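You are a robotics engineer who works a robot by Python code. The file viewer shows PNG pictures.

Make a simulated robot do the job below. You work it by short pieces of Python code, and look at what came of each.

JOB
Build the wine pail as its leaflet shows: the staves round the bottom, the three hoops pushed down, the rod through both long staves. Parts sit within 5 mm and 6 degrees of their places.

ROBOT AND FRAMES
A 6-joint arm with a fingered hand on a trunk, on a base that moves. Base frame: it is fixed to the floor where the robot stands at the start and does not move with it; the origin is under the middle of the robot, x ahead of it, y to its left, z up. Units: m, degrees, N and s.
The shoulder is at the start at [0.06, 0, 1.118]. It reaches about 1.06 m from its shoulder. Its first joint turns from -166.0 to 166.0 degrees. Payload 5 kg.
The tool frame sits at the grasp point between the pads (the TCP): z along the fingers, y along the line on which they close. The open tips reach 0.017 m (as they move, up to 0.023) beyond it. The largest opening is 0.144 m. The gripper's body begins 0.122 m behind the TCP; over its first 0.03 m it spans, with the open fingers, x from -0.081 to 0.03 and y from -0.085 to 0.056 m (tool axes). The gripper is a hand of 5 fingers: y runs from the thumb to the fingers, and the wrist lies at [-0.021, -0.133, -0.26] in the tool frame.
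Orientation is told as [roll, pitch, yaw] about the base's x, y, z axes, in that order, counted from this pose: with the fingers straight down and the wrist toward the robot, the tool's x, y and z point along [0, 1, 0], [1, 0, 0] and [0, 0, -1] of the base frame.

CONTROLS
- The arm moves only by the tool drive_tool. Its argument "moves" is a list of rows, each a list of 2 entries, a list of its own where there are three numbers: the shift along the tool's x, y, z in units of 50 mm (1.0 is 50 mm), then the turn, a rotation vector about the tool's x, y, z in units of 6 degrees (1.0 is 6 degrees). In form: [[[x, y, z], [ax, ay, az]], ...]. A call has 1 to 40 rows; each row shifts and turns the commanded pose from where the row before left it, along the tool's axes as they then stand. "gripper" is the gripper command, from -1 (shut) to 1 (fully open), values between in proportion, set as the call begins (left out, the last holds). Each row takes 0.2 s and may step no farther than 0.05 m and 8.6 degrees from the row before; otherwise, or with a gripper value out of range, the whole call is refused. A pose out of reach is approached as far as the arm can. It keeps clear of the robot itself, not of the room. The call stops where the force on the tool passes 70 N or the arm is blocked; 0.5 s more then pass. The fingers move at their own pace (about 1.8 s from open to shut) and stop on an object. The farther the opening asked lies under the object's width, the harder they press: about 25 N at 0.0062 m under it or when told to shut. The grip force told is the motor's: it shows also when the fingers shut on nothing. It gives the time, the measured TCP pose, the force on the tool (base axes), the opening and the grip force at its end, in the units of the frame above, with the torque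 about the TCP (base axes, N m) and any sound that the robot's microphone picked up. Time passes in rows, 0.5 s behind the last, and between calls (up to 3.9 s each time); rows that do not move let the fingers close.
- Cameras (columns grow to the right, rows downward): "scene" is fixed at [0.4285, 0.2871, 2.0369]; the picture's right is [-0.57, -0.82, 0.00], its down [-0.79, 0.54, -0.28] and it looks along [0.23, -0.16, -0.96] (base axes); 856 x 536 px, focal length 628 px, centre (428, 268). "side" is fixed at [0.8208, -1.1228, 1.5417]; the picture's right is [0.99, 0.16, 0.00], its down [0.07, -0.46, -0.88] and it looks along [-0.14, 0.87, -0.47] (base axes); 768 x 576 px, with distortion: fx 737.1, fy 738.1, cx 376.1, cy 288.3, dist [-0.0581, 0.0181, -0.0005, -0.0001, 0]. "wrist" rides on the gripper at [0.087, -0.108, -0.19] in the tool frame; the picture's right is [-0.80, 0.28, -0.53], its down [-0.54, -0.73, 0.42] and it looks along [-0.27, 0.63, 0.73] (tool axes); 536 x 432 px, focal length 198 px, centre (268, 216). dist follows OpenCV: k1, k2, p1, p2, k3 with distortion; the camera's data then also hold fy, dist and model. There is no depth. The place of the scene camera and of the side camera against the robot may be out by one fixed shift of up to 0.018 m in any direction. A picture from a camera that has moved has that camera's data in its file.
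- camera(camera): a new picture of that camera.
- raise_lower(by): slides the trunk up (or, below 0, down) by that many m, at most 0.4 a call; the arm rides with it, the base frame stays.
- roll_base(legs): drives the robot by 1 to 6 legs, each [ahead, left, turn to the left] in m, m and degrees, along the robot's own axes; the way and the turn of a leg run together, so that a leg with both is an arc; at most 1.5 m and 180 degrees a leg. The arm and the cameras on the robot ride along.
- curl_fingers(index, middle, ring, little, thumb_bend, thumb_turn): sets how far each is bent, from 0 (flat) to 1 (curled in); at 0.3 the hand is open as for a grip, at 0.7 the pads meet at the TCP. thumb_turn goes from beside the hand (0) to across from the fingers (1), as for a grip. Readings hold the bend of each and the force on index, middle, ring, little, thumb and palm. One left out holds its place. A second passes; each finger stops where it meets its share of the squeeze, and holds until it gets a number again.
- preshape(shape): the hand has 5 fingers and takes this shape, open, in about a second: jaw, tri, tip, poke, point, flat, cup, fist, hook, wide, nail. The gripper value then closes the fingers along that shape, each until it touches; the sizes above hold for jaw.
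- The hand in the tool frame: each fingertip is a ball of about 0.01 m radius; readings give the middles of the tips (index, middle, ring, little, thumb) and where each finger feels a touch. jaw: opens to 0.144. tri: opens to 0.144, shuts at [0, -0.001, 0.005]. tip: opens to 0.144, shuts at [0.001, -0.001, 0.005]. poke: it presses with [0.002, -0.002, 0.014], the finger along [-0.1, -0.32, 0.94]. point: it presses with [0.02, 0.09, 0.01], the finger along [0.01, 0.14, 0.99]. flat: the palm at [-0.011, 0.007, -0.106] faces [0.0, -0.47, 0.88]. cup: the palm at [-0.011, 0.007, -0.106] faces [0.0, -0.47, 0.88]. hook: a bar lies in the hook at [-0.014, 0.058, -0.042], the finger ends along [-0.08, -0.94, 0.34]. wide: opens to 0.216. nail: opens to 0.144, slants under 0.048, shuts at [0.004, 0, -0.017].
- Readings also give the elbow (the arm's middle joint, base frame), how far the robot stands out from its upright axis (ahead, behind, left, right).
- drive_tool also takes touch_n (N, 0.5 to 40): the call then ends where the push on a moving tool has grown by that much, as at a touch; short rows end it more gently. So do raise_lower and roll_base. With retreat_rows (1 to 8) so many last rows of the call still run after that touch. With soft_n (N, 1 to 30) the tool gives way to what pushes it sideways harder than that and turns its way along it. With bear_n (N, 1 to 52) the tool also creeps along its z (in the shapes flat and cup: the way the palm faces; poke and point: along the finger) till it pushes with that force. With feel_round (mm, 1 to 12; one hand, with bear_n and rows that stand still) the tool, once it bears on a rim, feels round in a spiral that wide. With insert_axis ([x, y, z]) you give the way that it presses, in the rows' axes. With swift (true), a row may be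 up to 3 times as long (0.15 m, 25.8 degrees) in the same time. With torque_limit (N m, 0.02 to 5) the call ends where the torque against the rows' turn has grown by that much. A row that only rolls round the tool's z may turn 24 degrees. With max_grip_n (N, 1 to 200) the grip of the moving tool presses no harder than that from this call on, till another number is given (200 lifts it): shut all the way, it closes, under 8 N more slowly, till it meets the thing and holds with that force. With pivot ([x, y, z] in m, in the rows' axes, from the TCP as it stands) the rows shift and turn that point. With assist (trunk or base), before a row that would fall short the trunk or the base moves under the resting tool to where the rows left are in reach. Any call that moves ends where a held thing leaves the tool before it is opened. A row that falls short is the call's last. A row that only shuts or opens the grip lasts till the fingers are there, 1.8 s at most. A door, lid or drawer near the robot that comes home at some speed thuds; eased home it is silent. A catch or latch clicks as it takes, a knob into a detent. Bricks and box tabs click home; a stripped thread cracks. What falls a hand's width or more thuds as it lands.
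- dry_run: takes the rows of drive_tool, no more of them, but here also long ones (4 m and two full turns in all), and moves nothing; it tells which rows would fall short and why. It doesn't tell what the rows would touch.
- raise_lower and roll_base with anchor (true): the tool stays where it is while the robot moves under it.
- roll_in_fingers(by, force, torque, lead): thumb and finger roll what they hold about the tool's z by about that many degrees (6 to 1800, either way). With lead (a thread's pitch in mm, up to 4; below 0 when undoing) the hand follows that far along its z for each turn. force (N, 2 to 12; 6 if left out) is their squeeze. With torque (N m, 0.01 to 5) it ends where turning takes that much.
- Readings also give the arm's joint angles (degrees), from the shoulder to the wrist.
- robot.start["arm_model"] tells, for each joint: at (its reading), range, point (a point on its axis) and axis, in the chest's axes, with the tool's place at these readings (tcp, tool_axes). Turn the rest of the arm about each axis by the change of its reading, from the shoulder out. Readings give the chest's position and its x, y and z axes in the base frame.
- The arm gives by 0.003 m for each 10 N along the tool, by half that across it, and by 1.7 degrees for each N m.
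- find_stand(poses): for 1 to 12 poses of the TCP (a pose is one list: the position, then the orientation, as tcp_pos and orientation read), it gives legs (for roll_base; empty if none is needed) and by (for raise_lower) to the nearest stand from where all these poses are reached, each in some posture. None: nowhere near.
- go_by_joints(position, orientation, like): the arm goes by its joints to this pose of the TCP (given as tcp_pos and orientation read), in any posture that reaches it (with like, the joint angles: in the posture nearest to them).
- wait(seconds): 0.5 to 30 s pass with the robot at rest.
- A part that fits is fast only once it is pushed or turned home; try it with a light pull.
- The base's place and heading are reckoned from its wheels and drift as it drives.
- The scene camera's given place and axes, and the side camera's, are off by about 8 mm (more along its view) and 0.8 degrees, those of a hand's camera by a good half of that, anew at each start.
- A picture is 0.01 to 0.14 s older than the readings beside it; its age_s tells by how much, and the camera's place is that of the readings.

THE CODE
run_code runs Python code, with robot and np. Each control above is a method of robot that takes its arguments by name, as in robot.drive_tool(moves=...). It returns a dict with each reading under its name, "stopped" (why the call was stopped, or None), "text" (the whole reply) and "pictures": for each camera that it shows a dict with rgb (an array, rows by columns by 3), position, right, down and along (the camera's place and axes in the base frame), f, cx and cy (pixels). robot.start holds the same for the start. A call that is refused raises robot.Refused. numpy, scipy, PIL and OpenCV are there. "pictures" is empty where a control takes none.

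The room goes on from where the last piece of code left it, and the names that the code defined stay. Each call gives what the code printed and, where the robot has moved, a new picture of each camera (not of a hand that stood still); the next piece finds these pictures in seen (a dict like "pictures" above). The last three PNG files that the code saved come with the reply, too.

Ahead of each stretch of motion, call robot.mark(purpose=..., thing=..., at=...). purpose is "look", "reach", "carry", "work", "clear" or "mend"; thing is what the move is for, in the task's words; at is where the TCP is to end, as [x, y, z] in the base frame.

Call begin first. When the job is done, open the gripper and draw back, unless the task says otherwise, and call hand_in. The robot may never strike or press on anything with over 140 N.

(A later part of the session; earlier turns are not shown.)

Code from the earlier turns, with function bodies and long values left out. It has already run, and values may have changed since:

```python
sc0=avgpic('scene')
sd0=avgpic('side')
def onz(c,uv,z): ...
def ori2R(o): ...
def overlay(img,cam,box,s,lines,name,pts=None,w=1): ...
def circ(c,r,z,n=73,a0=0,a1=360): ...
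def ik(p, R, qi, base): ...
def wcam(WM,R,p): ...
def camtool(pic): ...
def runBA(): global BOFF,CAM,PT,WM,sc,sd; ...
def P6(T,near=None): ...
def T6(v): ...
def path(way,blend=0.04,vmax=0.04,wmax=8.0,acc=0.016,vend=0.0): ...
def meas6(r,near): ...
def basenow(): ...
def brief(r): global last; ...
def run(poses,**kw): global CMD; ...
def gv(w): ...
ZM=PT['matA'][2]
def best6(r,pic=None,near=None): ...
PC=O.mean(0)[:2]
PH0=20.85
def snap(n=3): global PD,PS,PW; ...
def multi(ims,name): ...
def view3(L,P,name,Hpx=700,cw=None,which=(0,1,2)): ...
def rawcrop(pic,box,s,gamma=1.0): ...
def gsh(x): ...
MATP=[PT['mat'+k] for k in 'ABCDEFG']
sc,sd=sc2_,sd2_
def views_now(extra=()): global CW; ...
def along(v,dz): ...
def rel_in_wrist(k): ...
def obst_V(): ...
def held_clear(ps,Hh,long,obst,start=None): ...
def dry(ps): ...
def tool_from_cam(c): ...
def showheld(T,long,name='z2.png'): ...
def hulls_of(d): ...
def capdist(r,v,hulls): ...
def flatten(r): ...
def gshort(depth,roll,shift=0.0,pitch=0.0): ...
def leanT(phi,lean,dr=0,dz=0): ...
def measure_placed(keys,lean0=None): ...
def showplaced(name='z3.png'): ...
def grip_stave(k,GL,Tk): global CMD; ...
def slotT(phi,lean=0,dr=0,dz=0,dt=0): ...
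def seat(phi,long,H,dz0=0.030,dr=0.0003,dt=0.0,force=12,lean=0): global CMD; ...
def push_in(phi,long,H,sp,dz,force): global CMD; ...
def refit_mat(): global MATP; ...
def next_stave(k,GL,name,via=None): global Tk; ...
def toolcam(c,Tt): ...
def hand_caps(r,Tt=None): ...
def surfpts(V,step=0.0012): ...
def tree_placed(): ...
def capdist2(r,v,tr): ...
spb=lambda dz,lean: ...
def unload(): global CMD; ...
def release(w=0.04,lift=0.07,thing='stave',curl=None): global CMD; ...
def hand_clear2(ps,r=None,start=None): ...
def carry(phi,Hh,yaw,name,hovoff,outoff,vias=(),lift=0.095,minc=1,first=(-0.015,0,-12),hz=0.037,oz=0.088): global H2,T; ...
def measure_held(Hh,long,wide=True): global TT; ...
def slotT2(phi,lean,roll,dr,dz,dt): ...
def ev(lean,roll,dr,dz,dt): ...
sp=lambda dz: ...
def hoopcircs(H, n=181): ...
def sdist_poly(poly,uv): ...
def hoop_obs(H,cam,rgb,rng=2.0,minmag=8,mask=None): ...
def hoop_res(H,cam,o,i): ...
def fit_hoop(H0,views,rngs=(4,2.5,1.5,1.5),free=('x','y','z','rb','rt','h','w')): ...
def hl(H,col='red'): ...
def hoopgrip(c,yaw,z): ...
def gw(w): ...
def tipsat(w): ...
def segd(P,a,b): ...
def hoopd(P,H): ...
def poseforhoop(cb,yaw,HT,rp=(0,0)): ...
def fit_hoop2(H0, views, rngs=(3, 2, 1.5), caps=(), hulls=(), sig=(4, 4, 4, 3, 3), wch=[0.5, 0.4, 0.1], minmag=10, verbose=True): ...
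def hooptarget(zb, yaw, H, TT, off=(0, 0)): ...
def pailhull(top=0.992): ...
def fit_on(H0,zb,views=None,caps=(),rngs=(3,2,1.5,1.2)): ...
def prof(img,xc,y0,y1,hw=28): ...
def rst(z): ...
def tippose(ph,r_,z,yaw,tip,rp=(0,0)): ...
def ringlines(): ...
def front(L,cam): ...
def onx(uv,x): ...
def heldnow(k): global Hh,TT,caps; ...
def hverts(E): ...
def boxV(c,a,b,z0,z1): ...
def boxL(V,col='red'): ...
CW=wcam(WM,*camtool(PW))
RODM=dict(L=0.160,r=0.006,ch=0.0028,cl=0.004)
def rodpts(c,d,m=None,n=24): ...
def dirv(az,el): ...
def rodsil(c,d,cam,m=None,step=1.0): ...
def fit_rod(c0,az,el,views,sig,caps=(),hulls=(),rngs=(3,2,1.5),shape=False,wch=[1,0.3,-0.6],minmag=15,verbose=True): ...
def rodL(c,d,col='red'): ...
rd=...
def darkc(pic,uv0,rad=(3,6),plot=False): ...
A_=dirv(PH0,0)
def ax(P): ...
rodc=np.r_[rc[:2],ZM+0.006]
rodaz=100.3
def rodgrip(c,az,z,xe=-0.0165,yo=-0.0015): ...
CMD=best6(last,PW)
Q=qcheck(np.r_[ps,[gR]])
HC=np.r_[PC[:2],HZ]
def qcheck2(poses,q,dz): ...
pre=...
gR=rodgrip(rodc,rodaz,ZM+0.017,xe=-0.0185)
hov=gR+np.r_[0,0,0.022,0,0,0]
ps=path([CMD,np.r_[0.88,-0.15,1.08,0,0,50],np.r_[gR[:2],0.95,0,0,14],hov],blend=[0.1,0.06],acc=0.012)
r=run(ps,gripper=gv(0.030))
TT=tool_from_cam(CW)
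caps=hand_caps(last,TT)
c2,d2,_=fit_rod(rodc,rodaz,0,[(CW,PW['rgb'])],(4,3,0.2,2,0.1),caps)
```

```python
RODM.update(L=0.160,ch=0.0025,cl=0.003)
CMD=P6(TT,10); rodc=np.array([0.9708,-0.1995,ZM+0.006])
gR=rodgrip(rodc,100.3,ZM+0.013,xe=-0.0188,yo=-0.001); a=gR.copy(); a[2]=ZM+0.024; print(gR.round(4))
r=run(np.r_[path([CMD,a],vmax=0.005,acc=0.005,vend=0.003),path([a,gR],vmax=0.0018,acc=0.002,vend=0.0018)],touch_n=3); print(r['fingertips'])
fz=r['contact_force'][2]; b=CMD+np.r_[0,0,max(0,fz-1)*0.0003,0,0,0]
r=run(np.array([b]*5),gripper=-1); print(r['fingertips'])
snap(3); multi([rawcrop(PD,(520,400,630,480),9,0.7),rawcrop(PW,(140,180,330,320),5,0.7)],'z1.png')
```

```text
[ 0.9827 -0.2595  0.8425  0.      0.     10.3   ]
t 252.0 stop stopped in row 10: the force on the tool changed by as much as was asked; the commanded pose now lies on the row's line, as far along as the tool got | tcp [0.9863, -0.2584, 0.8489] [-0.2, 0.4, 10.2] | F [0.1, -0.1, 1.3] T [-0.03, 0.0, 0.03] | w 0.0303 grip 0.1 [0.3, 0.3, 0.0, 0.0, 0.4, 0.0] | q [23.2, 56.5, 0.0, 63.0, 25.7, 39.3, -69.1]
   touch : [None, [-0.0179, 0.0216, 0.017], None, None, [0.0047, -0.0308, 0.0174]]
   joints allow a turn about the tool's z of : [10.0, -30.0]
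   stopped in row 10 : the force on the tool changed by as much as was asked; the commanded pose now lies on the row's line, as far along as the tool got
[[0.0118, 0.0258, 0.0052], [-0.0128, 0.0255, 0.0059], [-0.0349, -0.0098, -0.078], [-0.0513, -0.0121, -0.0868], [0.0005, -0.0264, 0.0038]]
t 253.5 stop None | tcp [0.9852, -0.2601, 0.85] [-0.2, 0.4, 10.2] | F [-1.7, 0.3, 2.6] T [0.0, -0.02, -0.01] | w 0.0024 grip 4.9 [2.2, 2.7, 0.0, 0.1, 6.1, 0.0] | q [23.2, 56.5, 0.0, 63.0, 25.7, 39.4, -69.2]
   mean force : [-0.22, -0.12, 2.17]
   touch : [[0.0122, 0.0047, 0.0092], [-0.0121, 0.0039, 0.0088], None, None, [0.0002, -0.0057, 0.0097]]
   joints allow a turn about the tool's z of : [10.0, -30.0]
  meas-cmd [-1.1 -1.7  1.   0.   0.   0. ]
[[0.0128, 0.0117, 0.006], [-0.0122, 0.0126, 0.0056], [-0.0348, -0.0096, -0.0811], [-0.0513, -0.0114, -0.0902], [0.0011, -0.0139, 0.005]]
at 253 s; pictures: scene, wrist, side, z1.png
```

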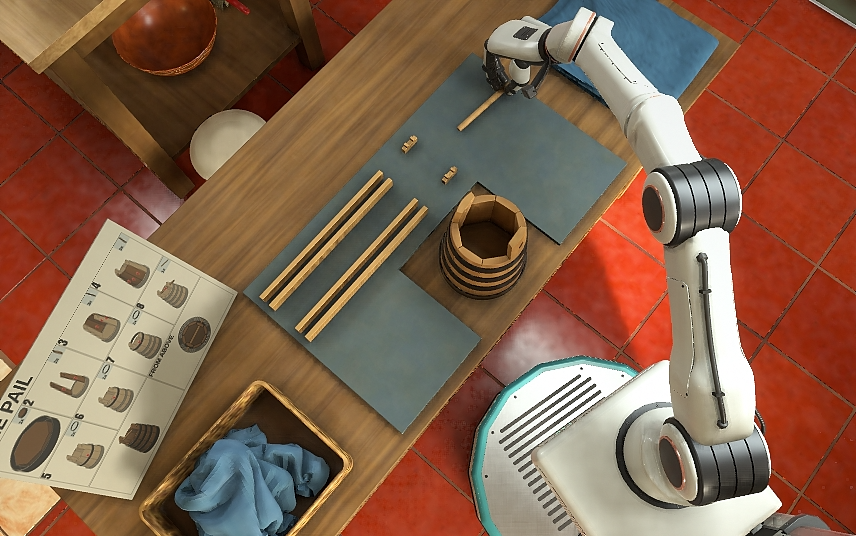

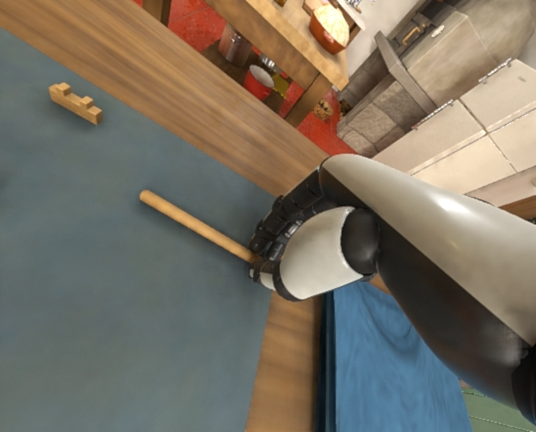

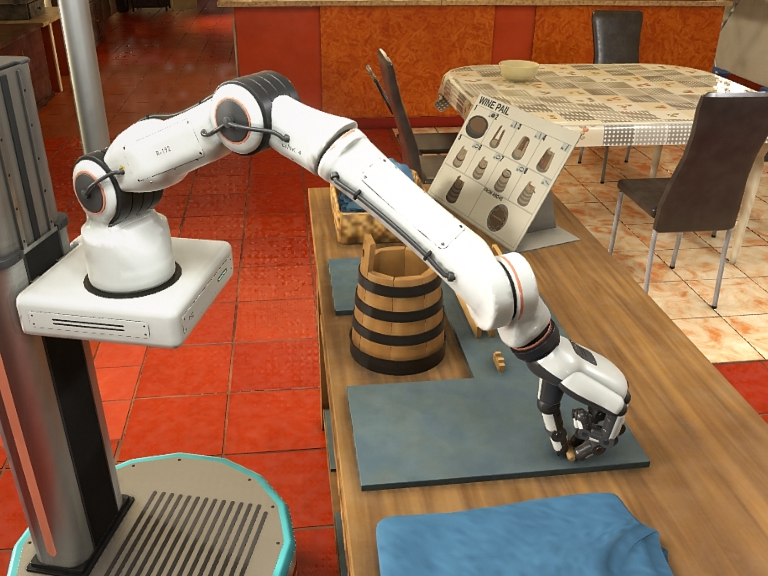

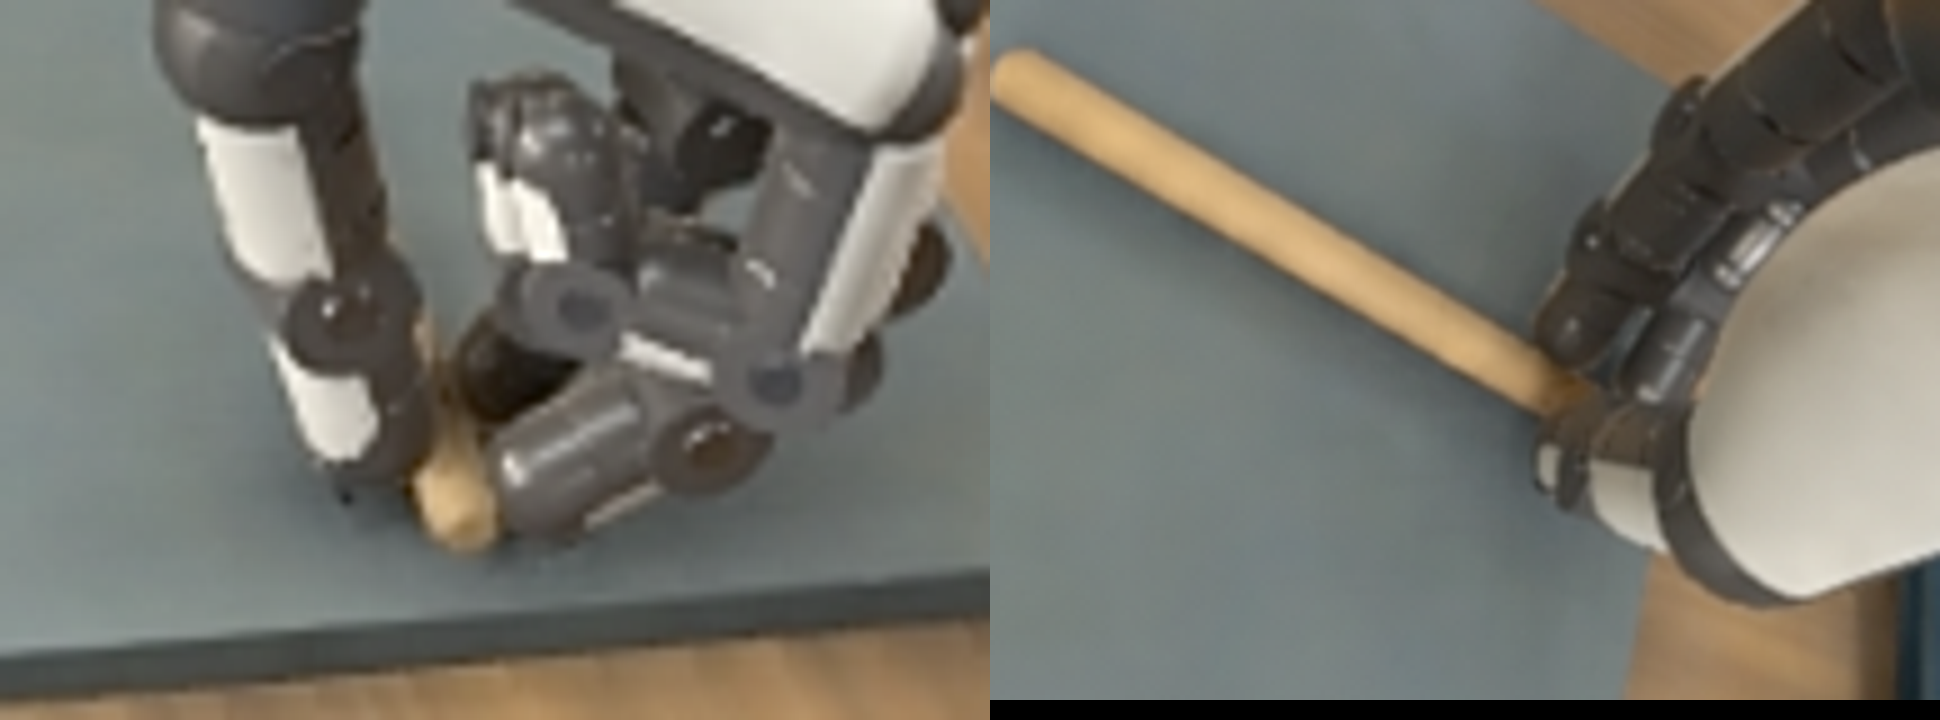

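```python
robot.mark(purpose='carry',thing='rod',at=[0.898,0.079,1.024])
r=run(np.r_[[CMD],path([CMD,CMD+np.r_[0,0,0.02,0,0,0]],vmax=0.008,acc=0.003,vend=0.006)]); print(r['fingertips'])
snap(3); CW=wcam(WM,*camtool(PW)); Tq=camtool(PW); caps=hand_caps(last,Tq)
RT=np.array([0.061,-0.0005,0.0125]); c3,d3,_=fit_rod(Tq[1]+Tq[0]@RT,100.3,0,[(sc,PS['rgb']),(sd,PD['rgb']),(CW,PW['rgb'])],(4,3,3,3,3),caps,rngs=(4,3,2,1.5))
print((Tq[0].T@(c3-Tq[1])).round(4),(Tq[0].T@d3).round(3))
multi([rawcrop(PD,(520,390,630,470),9,0.7),rawcrop(PW,(130,170,330,320),5,0.7)],'z1.png')
```

```text
t 255.1 stop stopped in row 5: the held thing left the tool; the commanded pose is now the measured one | tcp [0.9851, -0.2581, 0.8639] [-0.2, 0.4, 10.2] | F [0.3, -0.1, 0.3] T [0.02, 0.04, -0.03] | w 0.0001 grip 24.5 [0.0, 0.0, 0.0, 0.0, 0.0, 0.0] | q [23.1, 55.2, 0.0, 63.1, 24.4, 40.5, -68.2]
   joints allow a turn about the tool's z of : [20.0, -30.0]
   stopped in row 5 : the held thing left the tool; the commanded pose is now the measured one
[[0.0115, 0.0068, 0.0063], [-0.0121, 0.0069, 0.0053], [-0.0354, -0.0095, -0.0796], [-0.0516, -0.0111, -0.0881], [0.0002, -0.0087, 0.0029]]
rod c [ 0.9701 -0.2016  0.8405] az,el 100.04 -0.97  res 0.05 [125, 25, 245]
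[ 0.0603 -0.0035  0.024 ] [1.    0.004 0.014]
at 255 s; pictures: scene, wrist, side, z1.png
```

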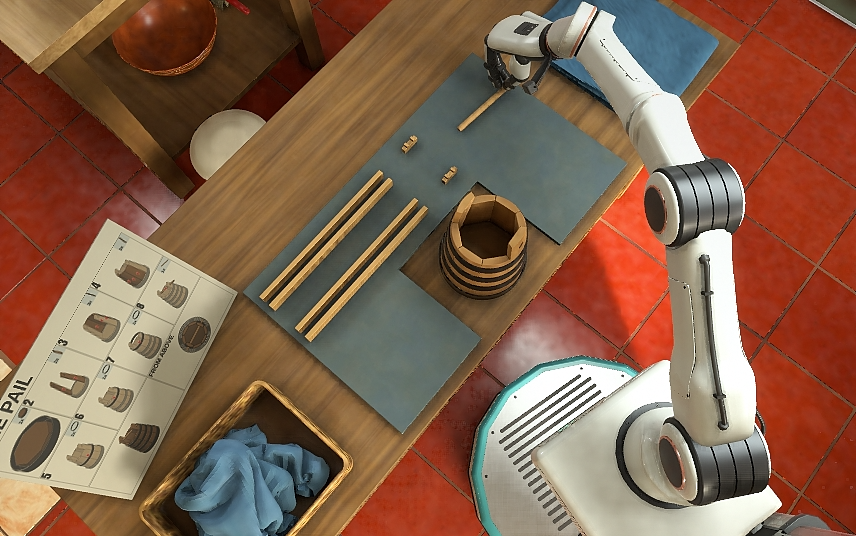

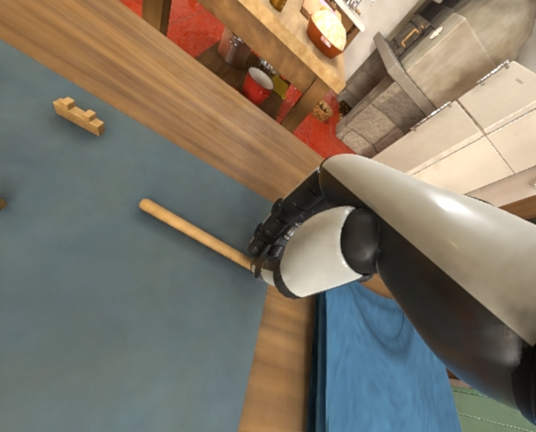

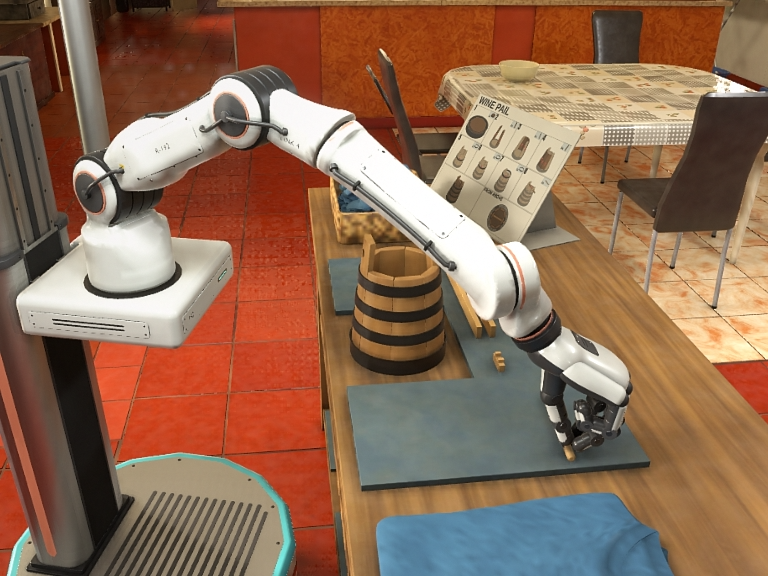

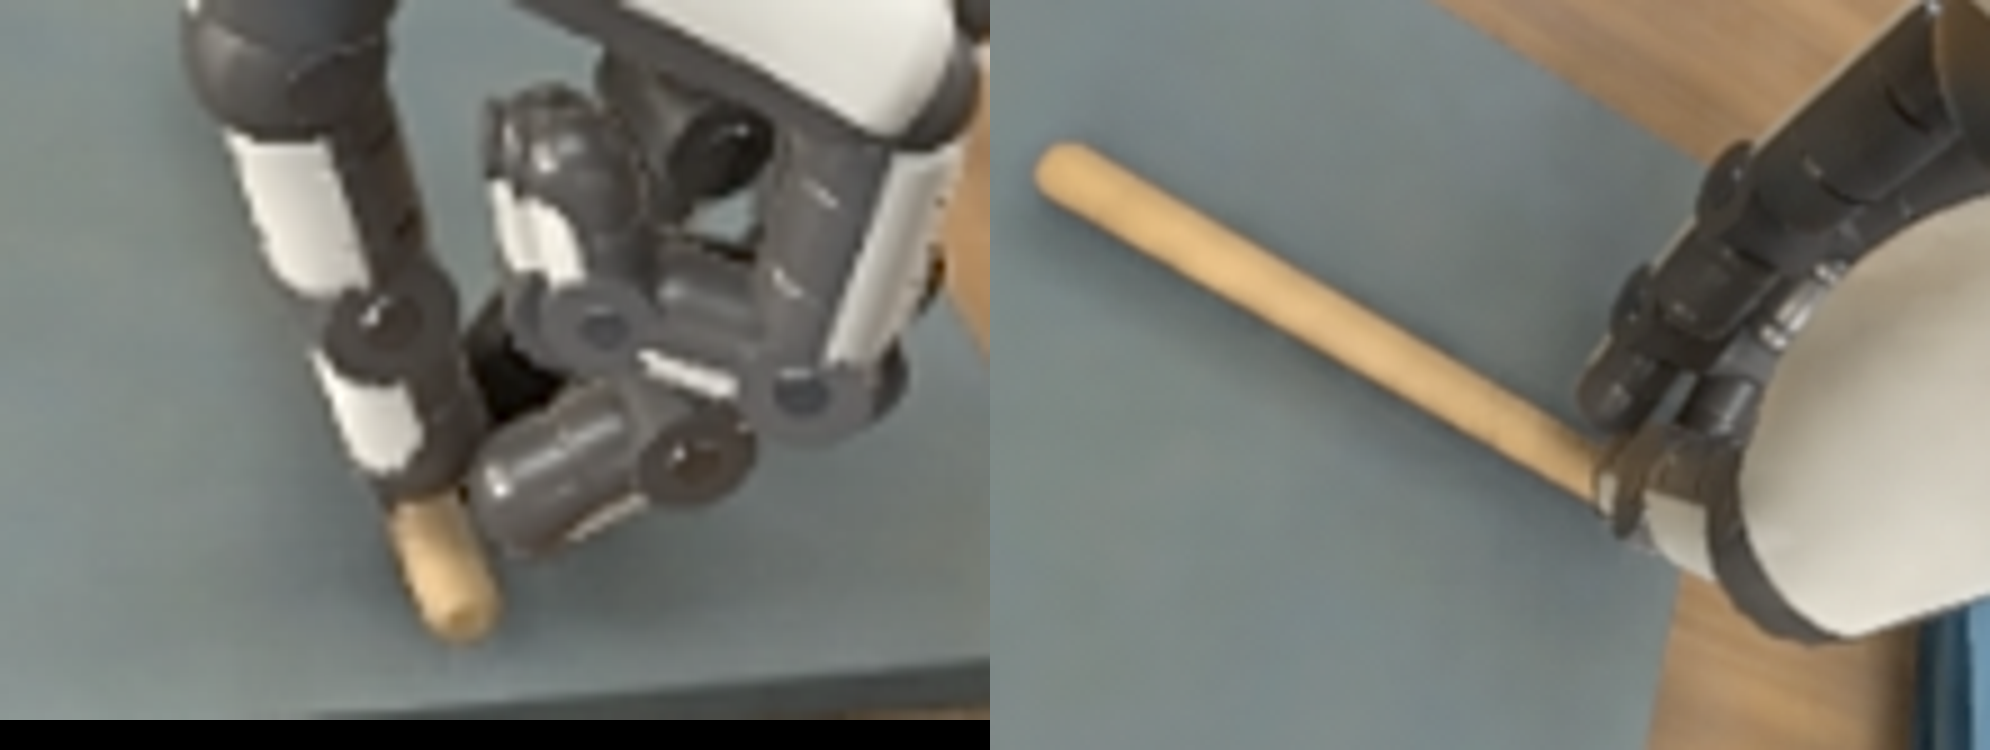

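```python
robot.mark(purpose='mend',thing='rod',at=[0.984,-0.264,0.83])
CMD=meas6(last,10)
r=run(path([CMD,CMD+np.r_[0.0005,-0.003,0.012,0,0,0]],vmax=0.008,acc=0.008),gripper=gv(0.06))
r=robot.preshape(shape='nail'); brief(r); print(r['fingertips'])
r=run(path([CMD,CMD+np.r_[0,0,-0.012,0,0,0]],vmax=0.002,acc=0.002),gripper=gv(0.024)); print(r['fingertips'],r['bend'])
snap(4); CW=wcam(WM,*camtool(PW)); Tq=camtool(PW); caps=hand_caps(last,Tq)
c2,d2,_=fit_rod(rodc,100.3,0,[(CW,PW['rgb'])],(4,4,0.2,2,0.1),caps,rngs=(4,3,2,1.5)); print((Tq[0].T@(c2-Tq[1])).round(4),P6(Tq,10).round(4))
multi([rawcrop(PD,(520,385,630,475),9,0.7),overlay(PW['rgb'],CW,(130,170,330,320),5,rodL(c2,d2),None)],'z1.png')
```

```text
t 256.2 stop None | tcp [0.985, -0.2617, 0.8757] [-0.2, 0.4, 10.2] | F [-0.9, 0.3, 0.3] T [0.01, -0.01, 0.01] | w 0.0581 grip 0.0 [0.0, 0.1, 0.1, 0.0, 0.0, 0.0] | q [23.4, 54.4, 0.0, 62.8, 23.3, 41.6, -67.7]
   joints allow a turn about the tool's z of : [20.0, -30.0]
  meas-cmd [-0.6 -0.6 -0.2  0.   0.   0. ]
t 257.1 stop None | tcp [0.9851, -0.2615, 0.8758] [-0.2, 0.4, 10.3] | F [-0.1, 0.1, -0.6] T [0.03, 0.01, 0.03] | w 0.1303 grip 0.1 [0.1, 0.0, 0.1, 0.1, 0.1, 0.0] | q [23.4, 54.4, 0.0, 62.8, 23.4, 41.6, -67.7]
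[[0.0013, 0.0794, 0.0034], [-0.0118, -0.0064, -0.0643], [-0.0354, -0.0095, -0.0796], [-0.0516, -0.0111, -0.0881], [0.0014, -0.0813, 0.0034]]
t 259.1 stop None | tcp [0.9859, -0.2619, 0.8641] [-0.2, 0.4, 10.2] | F [0.5, -0.4, -0.3] T [0.02, 0.02, -0.02] | w 0.0316 grip 0.0 [0.0, 0.0, 0.1, 0.0, 0.0, 0.0] | q [23.4, 55.4, 0.0, 62.7, 24.3, 40.8, -68.4]
   joints allow a turn about the tool's z of : [20.0, -30.0]
  meas-cmd [ 0.3 -0.8  0.2  0.   0.   0. ]
[[0.0032, 0.0228, -0.0154], [-0.0121, -0.0054, -0.0667], [-0.0354, -0.0095, -0.0796], [-0.0516, -0.0111, -0.0881], [0.0038, -0.0257, -0.0175]] [0.72, 0.93, 0.95, 0.96, 0.5, 1.0]
rod c [ 0.9707 -0.2008  0.836 ] az,el 100.61 -0.0  res 0.14 [268]
[ 0.0643 -0.0006  0.0288] [ 0.9831 -0.2637  0.865  -0.2281  0.3939 10.3799]
at 259 s; pictures: scene, wrist, side, z1.png
```

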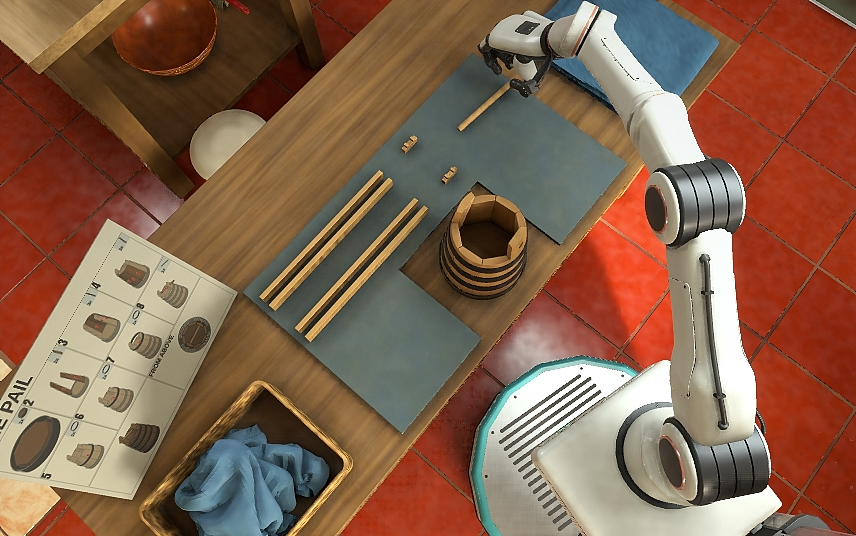

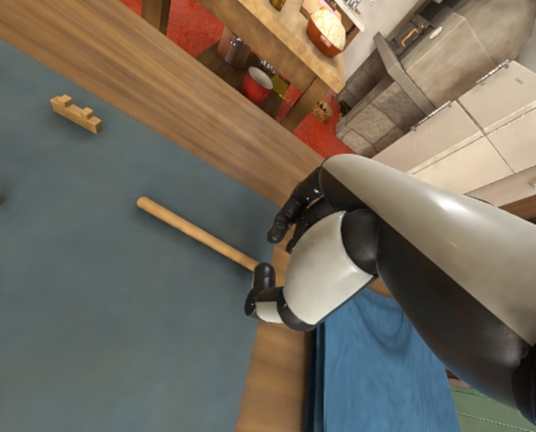

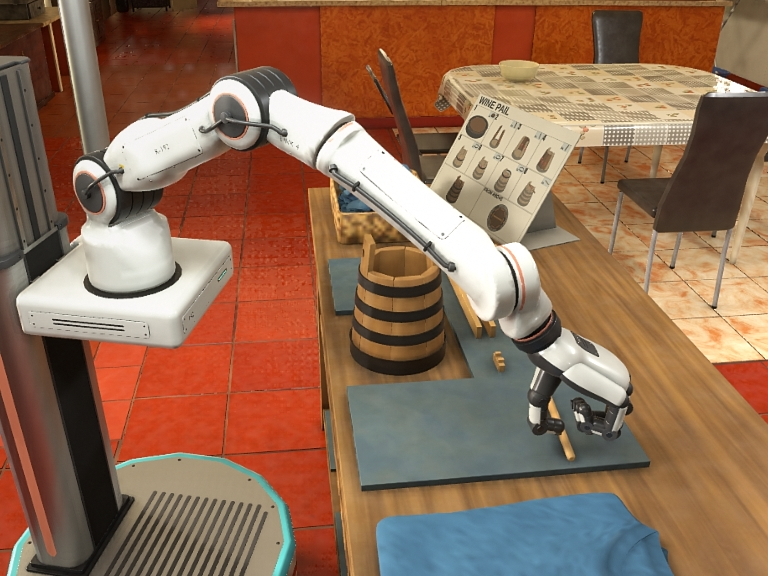

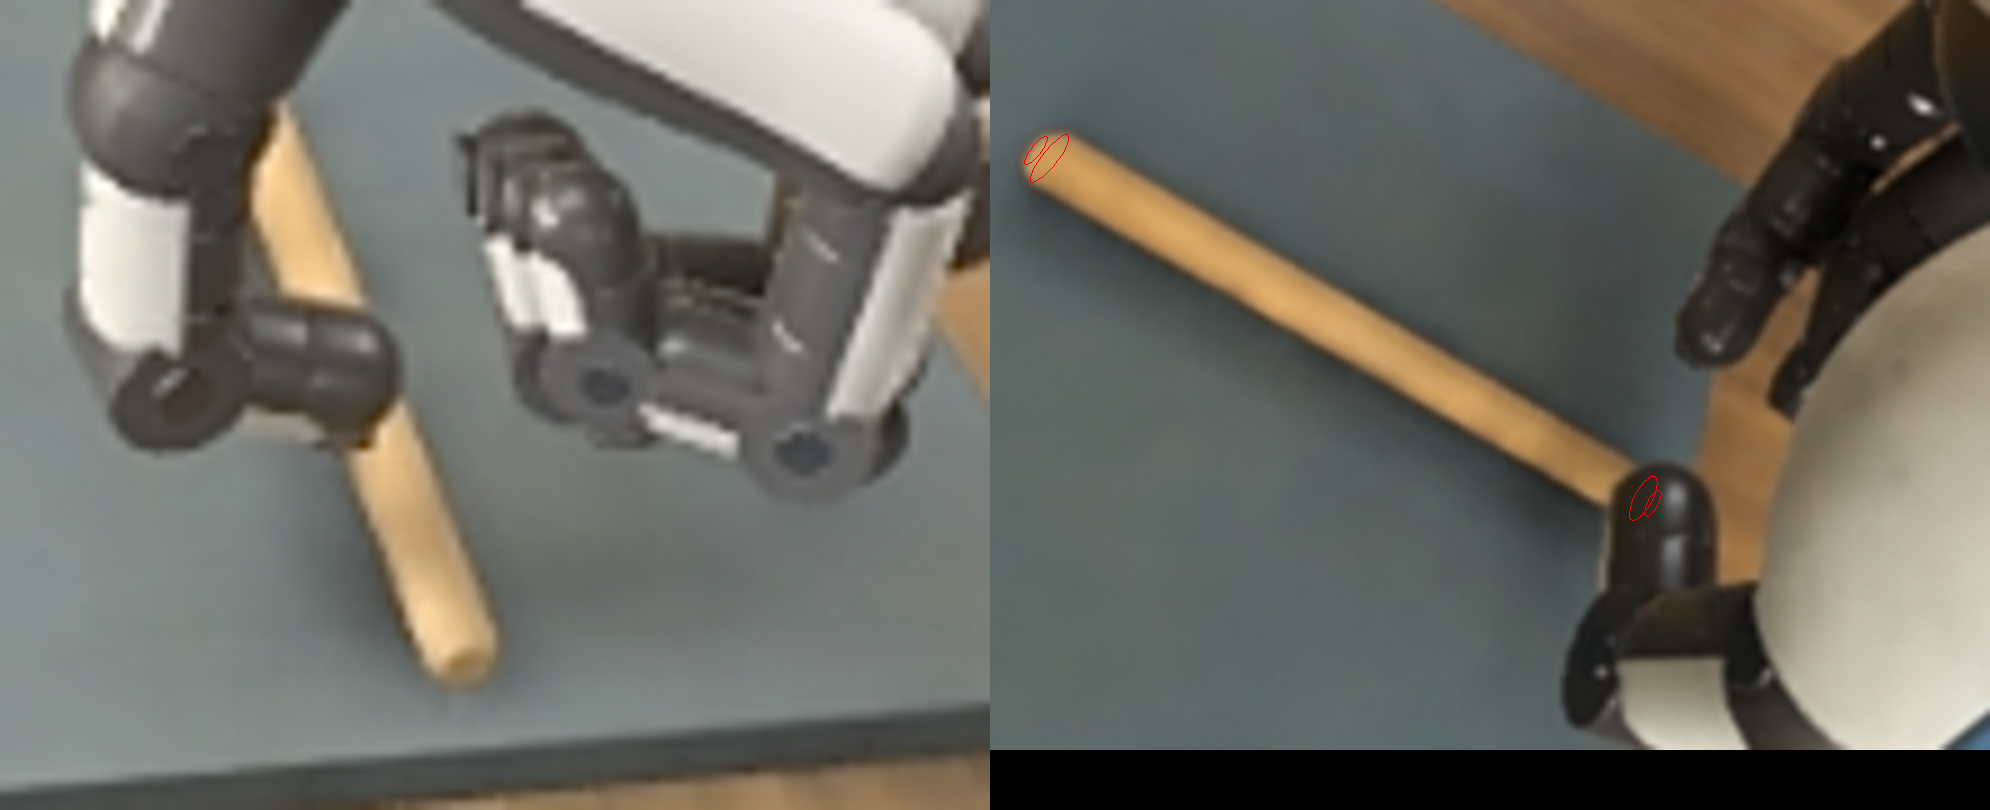

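```python
CMD=(P6(Tq,10)+best6(last,PW))/2
R=ori2R([0,0,10.4]); p=c2-R@np.array([0.0615,-0.001,0]); a=np.r_[p[:2],0.833,0,0,10.4]; g=a.copy(); g[2]=0.817; print(a.round(4))
robot.mark(purpose='reach',thing='rod',at=[a[0],a[1],0.824])
r=run(path([CMD,a],vmax=0.012,acc=0.008,vend=0.003)); print(r['fingertips'])
r=run(path([CMD,g],vmax=0.002,acc=0.003,vend=0.002),touch_n=3); print(r['fingertips'])
r=robot.drive_tool(moves=[[[0,0,0],[0,0,0]]]*6,gripper=-1,max_grip_n=5,bear_n=3); brief(r); print(r['fingertips'])
snap(3); multi([rawcrop(PD,(520,400,630,480),9,0.7),rawcrop(PW,(130,170,330,320),5,0.7)],'z1.png')
```

```text
[ 0.9828 -0.2611  0.833   0.      0.     10.4   ]
t 260.4 stop None | tcp [0.9845, -0.2587, 0.8332] [0.2, 0.2, 10.3] | F [0.6, 0.4, 0.2] T [-0.01, 0.04, 0.04] | w 0.0236 grip 0.0 [0.0, 0.1, 0.0, 0.0, 0.0, 0.1] | q [23.4, 57.8, 0.0, 63.2, 28.2, 38.3, -71.2]
   joints allow a turn about the tool's z of : [10.0, -30.0]
  meas-cmd [ 1.7  2.4  0.2  0.2  0.2 -0.1]
[[0.004, 0.0216, -0.0165], [-0.012, -0.0064, -0.067], [-0.0354, -0.0095, -0.0796], [-0.0509, -0.0122, -0.0881], [0.0025, -0.0231, -0.0184]]
t 262.3 stop stopped in row 7: the force on the tool changed by as much as was asked; the commanded pose now lies on the row's line, as far along as the tool got | tcp [0.9845, -0.2585, 0.8266] [0.2, 0.1, 10.3] | F [-0.5, -0.1, 1.2] T [0.0, -0.02, -0.03] | w 0.0236 grip 0.0 [1.6, 0.0, 0.0, 0.0, 0.0, 0.0] | q [23.4, 58.4, 0.0, 63.2, 29.0, 37.7, -71.7]
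   touch : [[0.0082, 0.016, -0.0049], None, None, None, None]
   joints allow a turn about the tool's z of : [10.0, -30.0]
   stopped in row 7 : the force on the tool changed by as much as was asked; the commanded pose now lies on the row's line, as far along as the tool got
[[0.0037, 0.0221, -0.0163], [-0.012, -0.0064, -0.067], [-0.0354, -0.0095, -0.0796], [-0.0509, -0.0122, -0.0881], [0.0025, -0.0231, -0.0184]]
t 264.6 stop None | tcp [0.9848, -0.2596, 0.8271] [0.2, 0.1, 10.3] | F [0.7, 1.7, 2.5] T [0.03, 0.01, 0.03] | w 0.0062 grip 4.5 [6.4, 0.1, 0.0, 0.0, 4.1, 0.0] | q [23.4, 58.5, 0.0, 63.1, 29.0, 37.7, -71.8]
   mean force : [0.44, -0.1, 2.43]
   touch : [[0.0068, 0.0043, -0.0114], None, None, None, [0.0045, -0.0064, -0.0138]]
   joints allow a turn about the tool's z of : [10.0, -30.0]
[[0.0048, 0.0109, -0.0157], [-0.012, -0.0038, -0.0808], [-0.0357, -0.0078, -0.0918], [-0.0522, -0.0092, -0.0983], [0.0029, -0.0155, -0.0184]]
at 265 s; pictures: scene, wrist, side, z1.png
```

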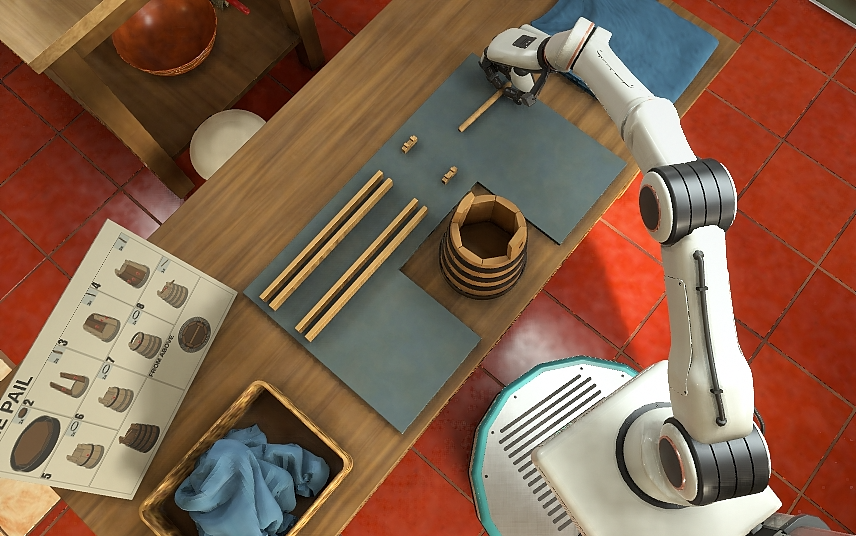

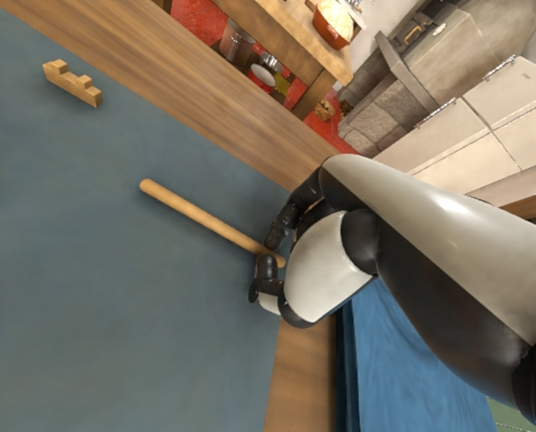

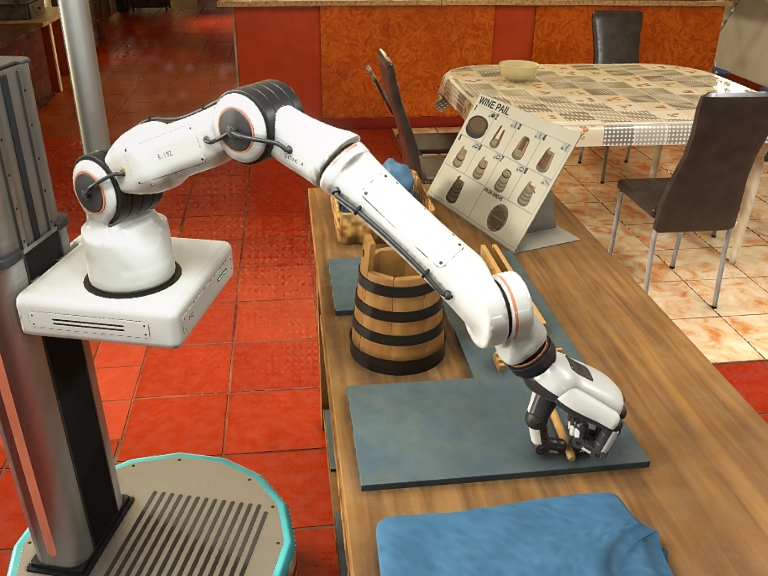

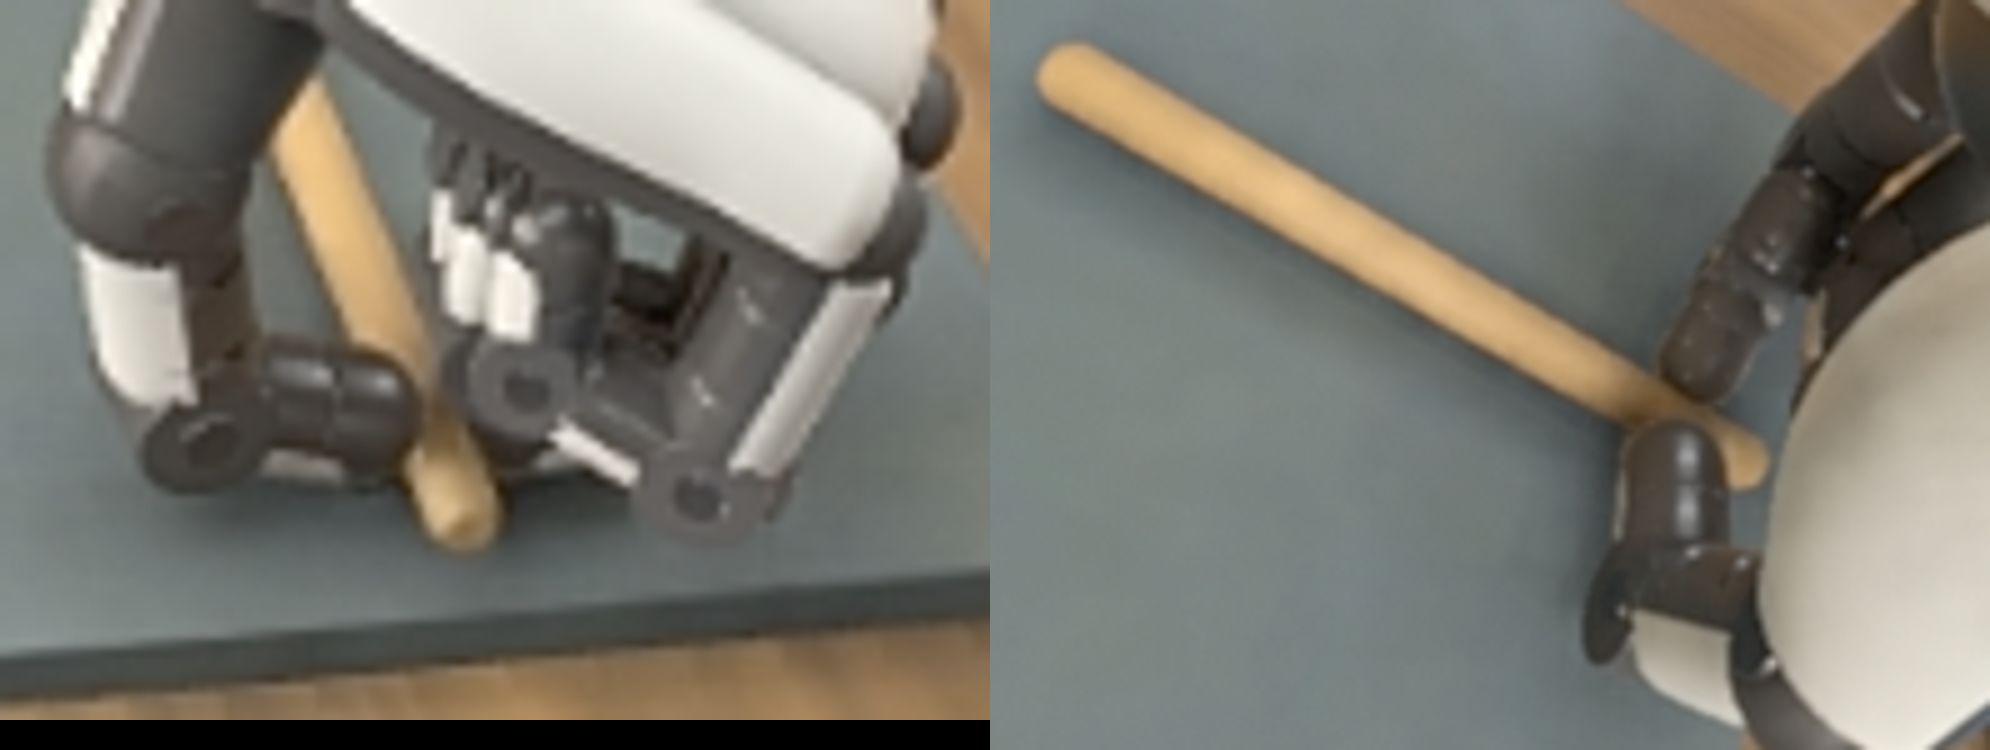

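```python
CMD=meas6(last,10)
robot.mark(purpose='carry',thing='rod',at=[0.898,0.079,1.01])
r=run(np.array([CMD+np.r_[0,0,z,0,0,0] for z in (0.004,0.011,0.019,0.025)])); print(r['fingertips'])
snap(3); CW=wcam(WM,*camtool(PW)); Tq=camtool(PW); caps=hand_caps(last,Tq)
multi([rawcrop(PD,(510,370,630,470),8,0.7),rawcrop(PW,(120,160,330,320),5,0.7)],'z1.png')
```

```text
t 265.6 stop None | tcp [0.9829, -0.2593, 0.8493] [0.1, 0.1, 10.3] | F [-0.1, 0.3, 0.2] T [-0.05, 0.04, -0.04] | w 0.0054 grip 5.4 [2.9, 0.0, 0.0, 0.1, 3.2, 0.0] | q [23.4, 56.2, 0.0, 63.7, 26.9, 39.2, -70.2]
   touch : [[0.002, 0.0044, -0.0111], None, None, None, [0.0011, -0.0069, -0.0108]]
   joints allow a turn about the tool's z of : [10.0, -30.0]
  meas-cmd [-1.9  0.3 -2.8 -0.1  0.   0. ]
[[0.0048, 0.0109, -0.0157], [-0.012, -0.0038, -0.0808], [-0.0361, -0.007, -0.0905], [-0.0523, -0.0075, -0.0981], [0.0031, -0.015, -0.018]]
at 266 s; pictures: scene, wrist, side
```

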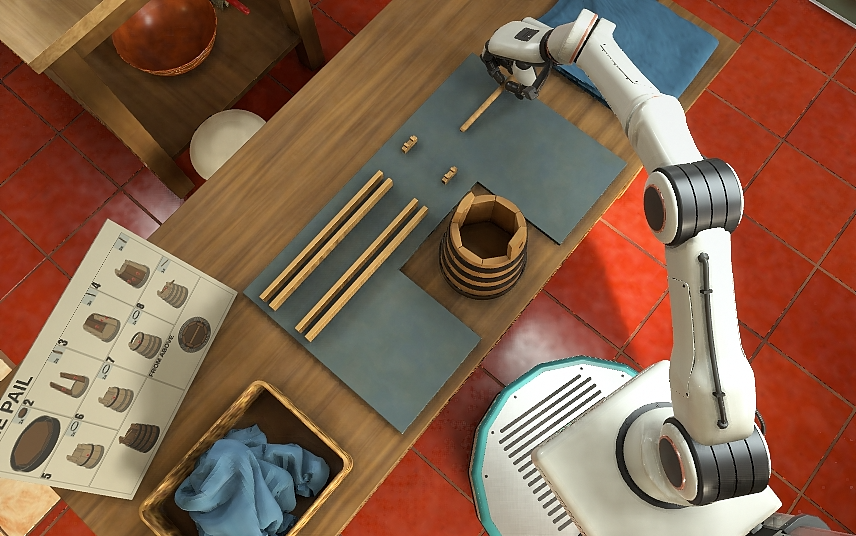

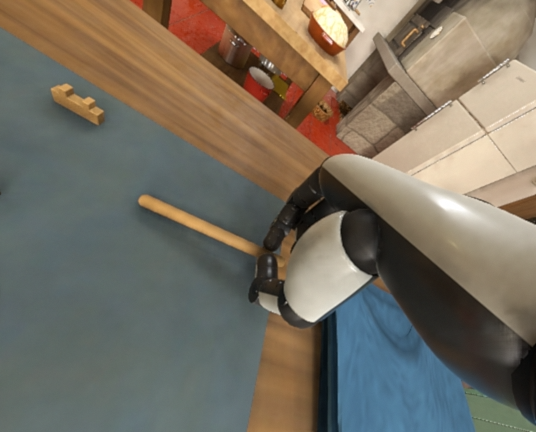

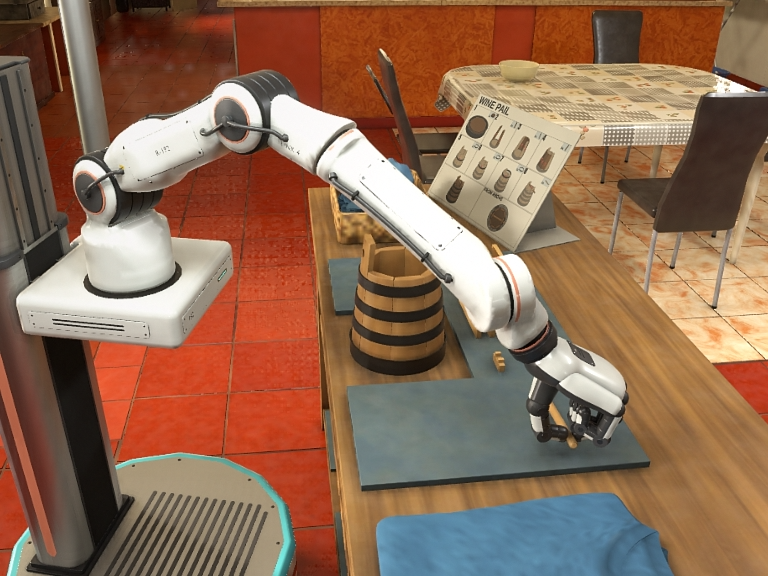

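```python
c3,d3,_=fit_rod(np.array([0.9695,-0.2005,0.846]),101.5,-8,[(sc,PS['rgb']),(sd,PD['rgb']),(CW,PW['rgb'])],(4,4,4,4,5),caps,rngs=(5,4,3,2,1.5))
print((Tq[0].T@(c3-Tq[1])).round(4),(Tq[0].T@d3).round(3),'tip',(c3+d3*0.08).round(4))
multi([overlay(PD['rgb'],sd,(510,370,630,470),8,rodL(c3,d3),None),overlay(PW['rgb'],CW,(120,160,330,320),5,rodL(c3,d3),None)],'z1.png')
```

```text
rod c [ 0.9685 -0.2025  0.8501] az,el 102.67 -8.68  res 0.08 [128, 34, 260]
[ 0.0601 -0.0039 -0.0013] [ 0.988 -0.042  0.151] tip [ 0.9512 -0.1254  0.838 ]
at 266 s; pictures: none, as the robot has not moved
```

View /workdir/runs/start0/z1.png

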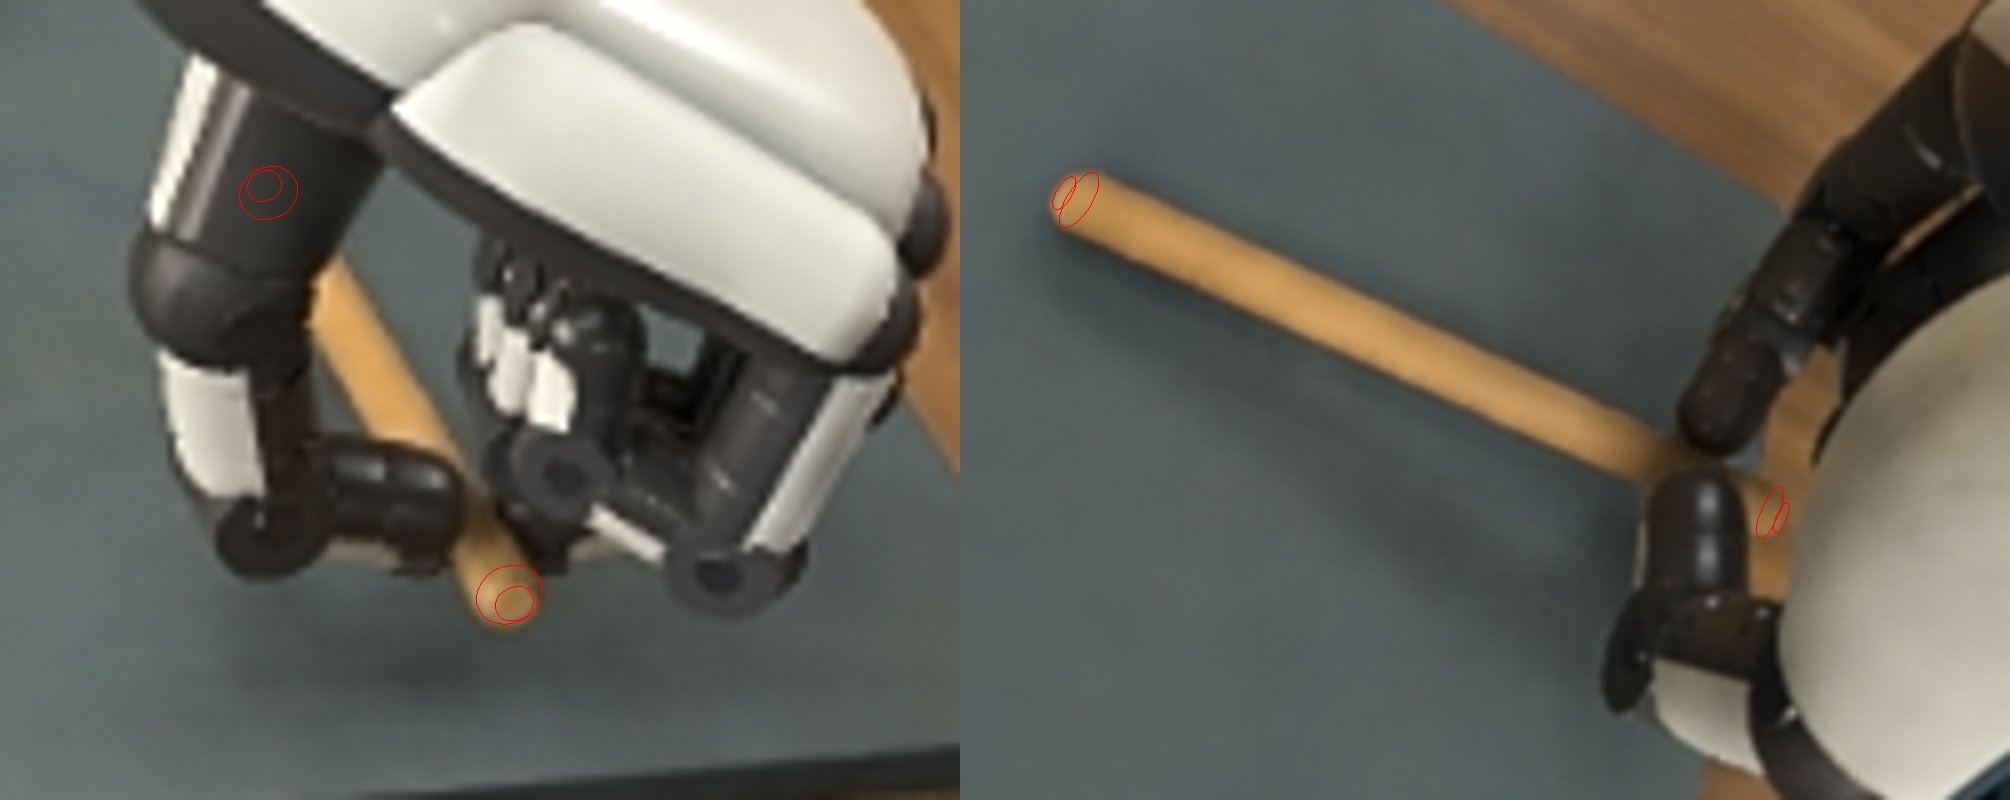

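```python
for uv in ((528,40),(530,55),(560,78),(600,105),(545,20),(560,0)): print(uv,onz(sc,np.array(uv,float),0.835).round(3))
for uv in ((615,494),(600,493),(500,503),(380,520),(660,535)): print(uv,onz(sd,np.array(uv,float),0.835).round(3))
e0,e1=np.array(MATP[0]),np.array(MATP[1]); print(e0,e1)
grid=[(np.array([[x,-0.42,0.82],[x,-0.25,0.82]]),'yellow') for x in np.arange(0.9,1.11,0.05)]+[(np.array([[0.9,y,0.82],[1.1,y,0.82]]),'cyan') for y in (-0.30,-0.35,-0.40)]
multi([overlay(sd0['rgb'],sd,(470,420,720,560),4,grid+[([e0,e1],'red')],None),overlay(sc0['rgb'],sc,(450,0,620,130),5,grid+[([e0,e1],'red')],None)],'z2.png')
```

```text
(528, 40) [ 1.055 -0.376  0.835]
(530, 55) [ 1.021 -0.357  0.835]
(560, 78) [ 0.937 -0.376  0.835]
(600, 105) [ 0.836 -0.407  0.835]
(545, 20) [ 1.075 -0.439  0.835]
(560, 0) [ 1.099 -0.5    0.835]
(615, 494) [ 1.039 -0.341  0.835]
(600, 493) [ 1.019 -0.342  0.835]
(500, 503) [ 0.885 -0.381  0.835]
(380, 520) [ 0.732 -0.436  0.835]
(660, 535) [ 1.087 -0.408  0.835]
[ 1.0999 -0.2585  0.8295] [ 0.6954 -0.3721  0.8296]
at 266 s; pictures: z2.png
```

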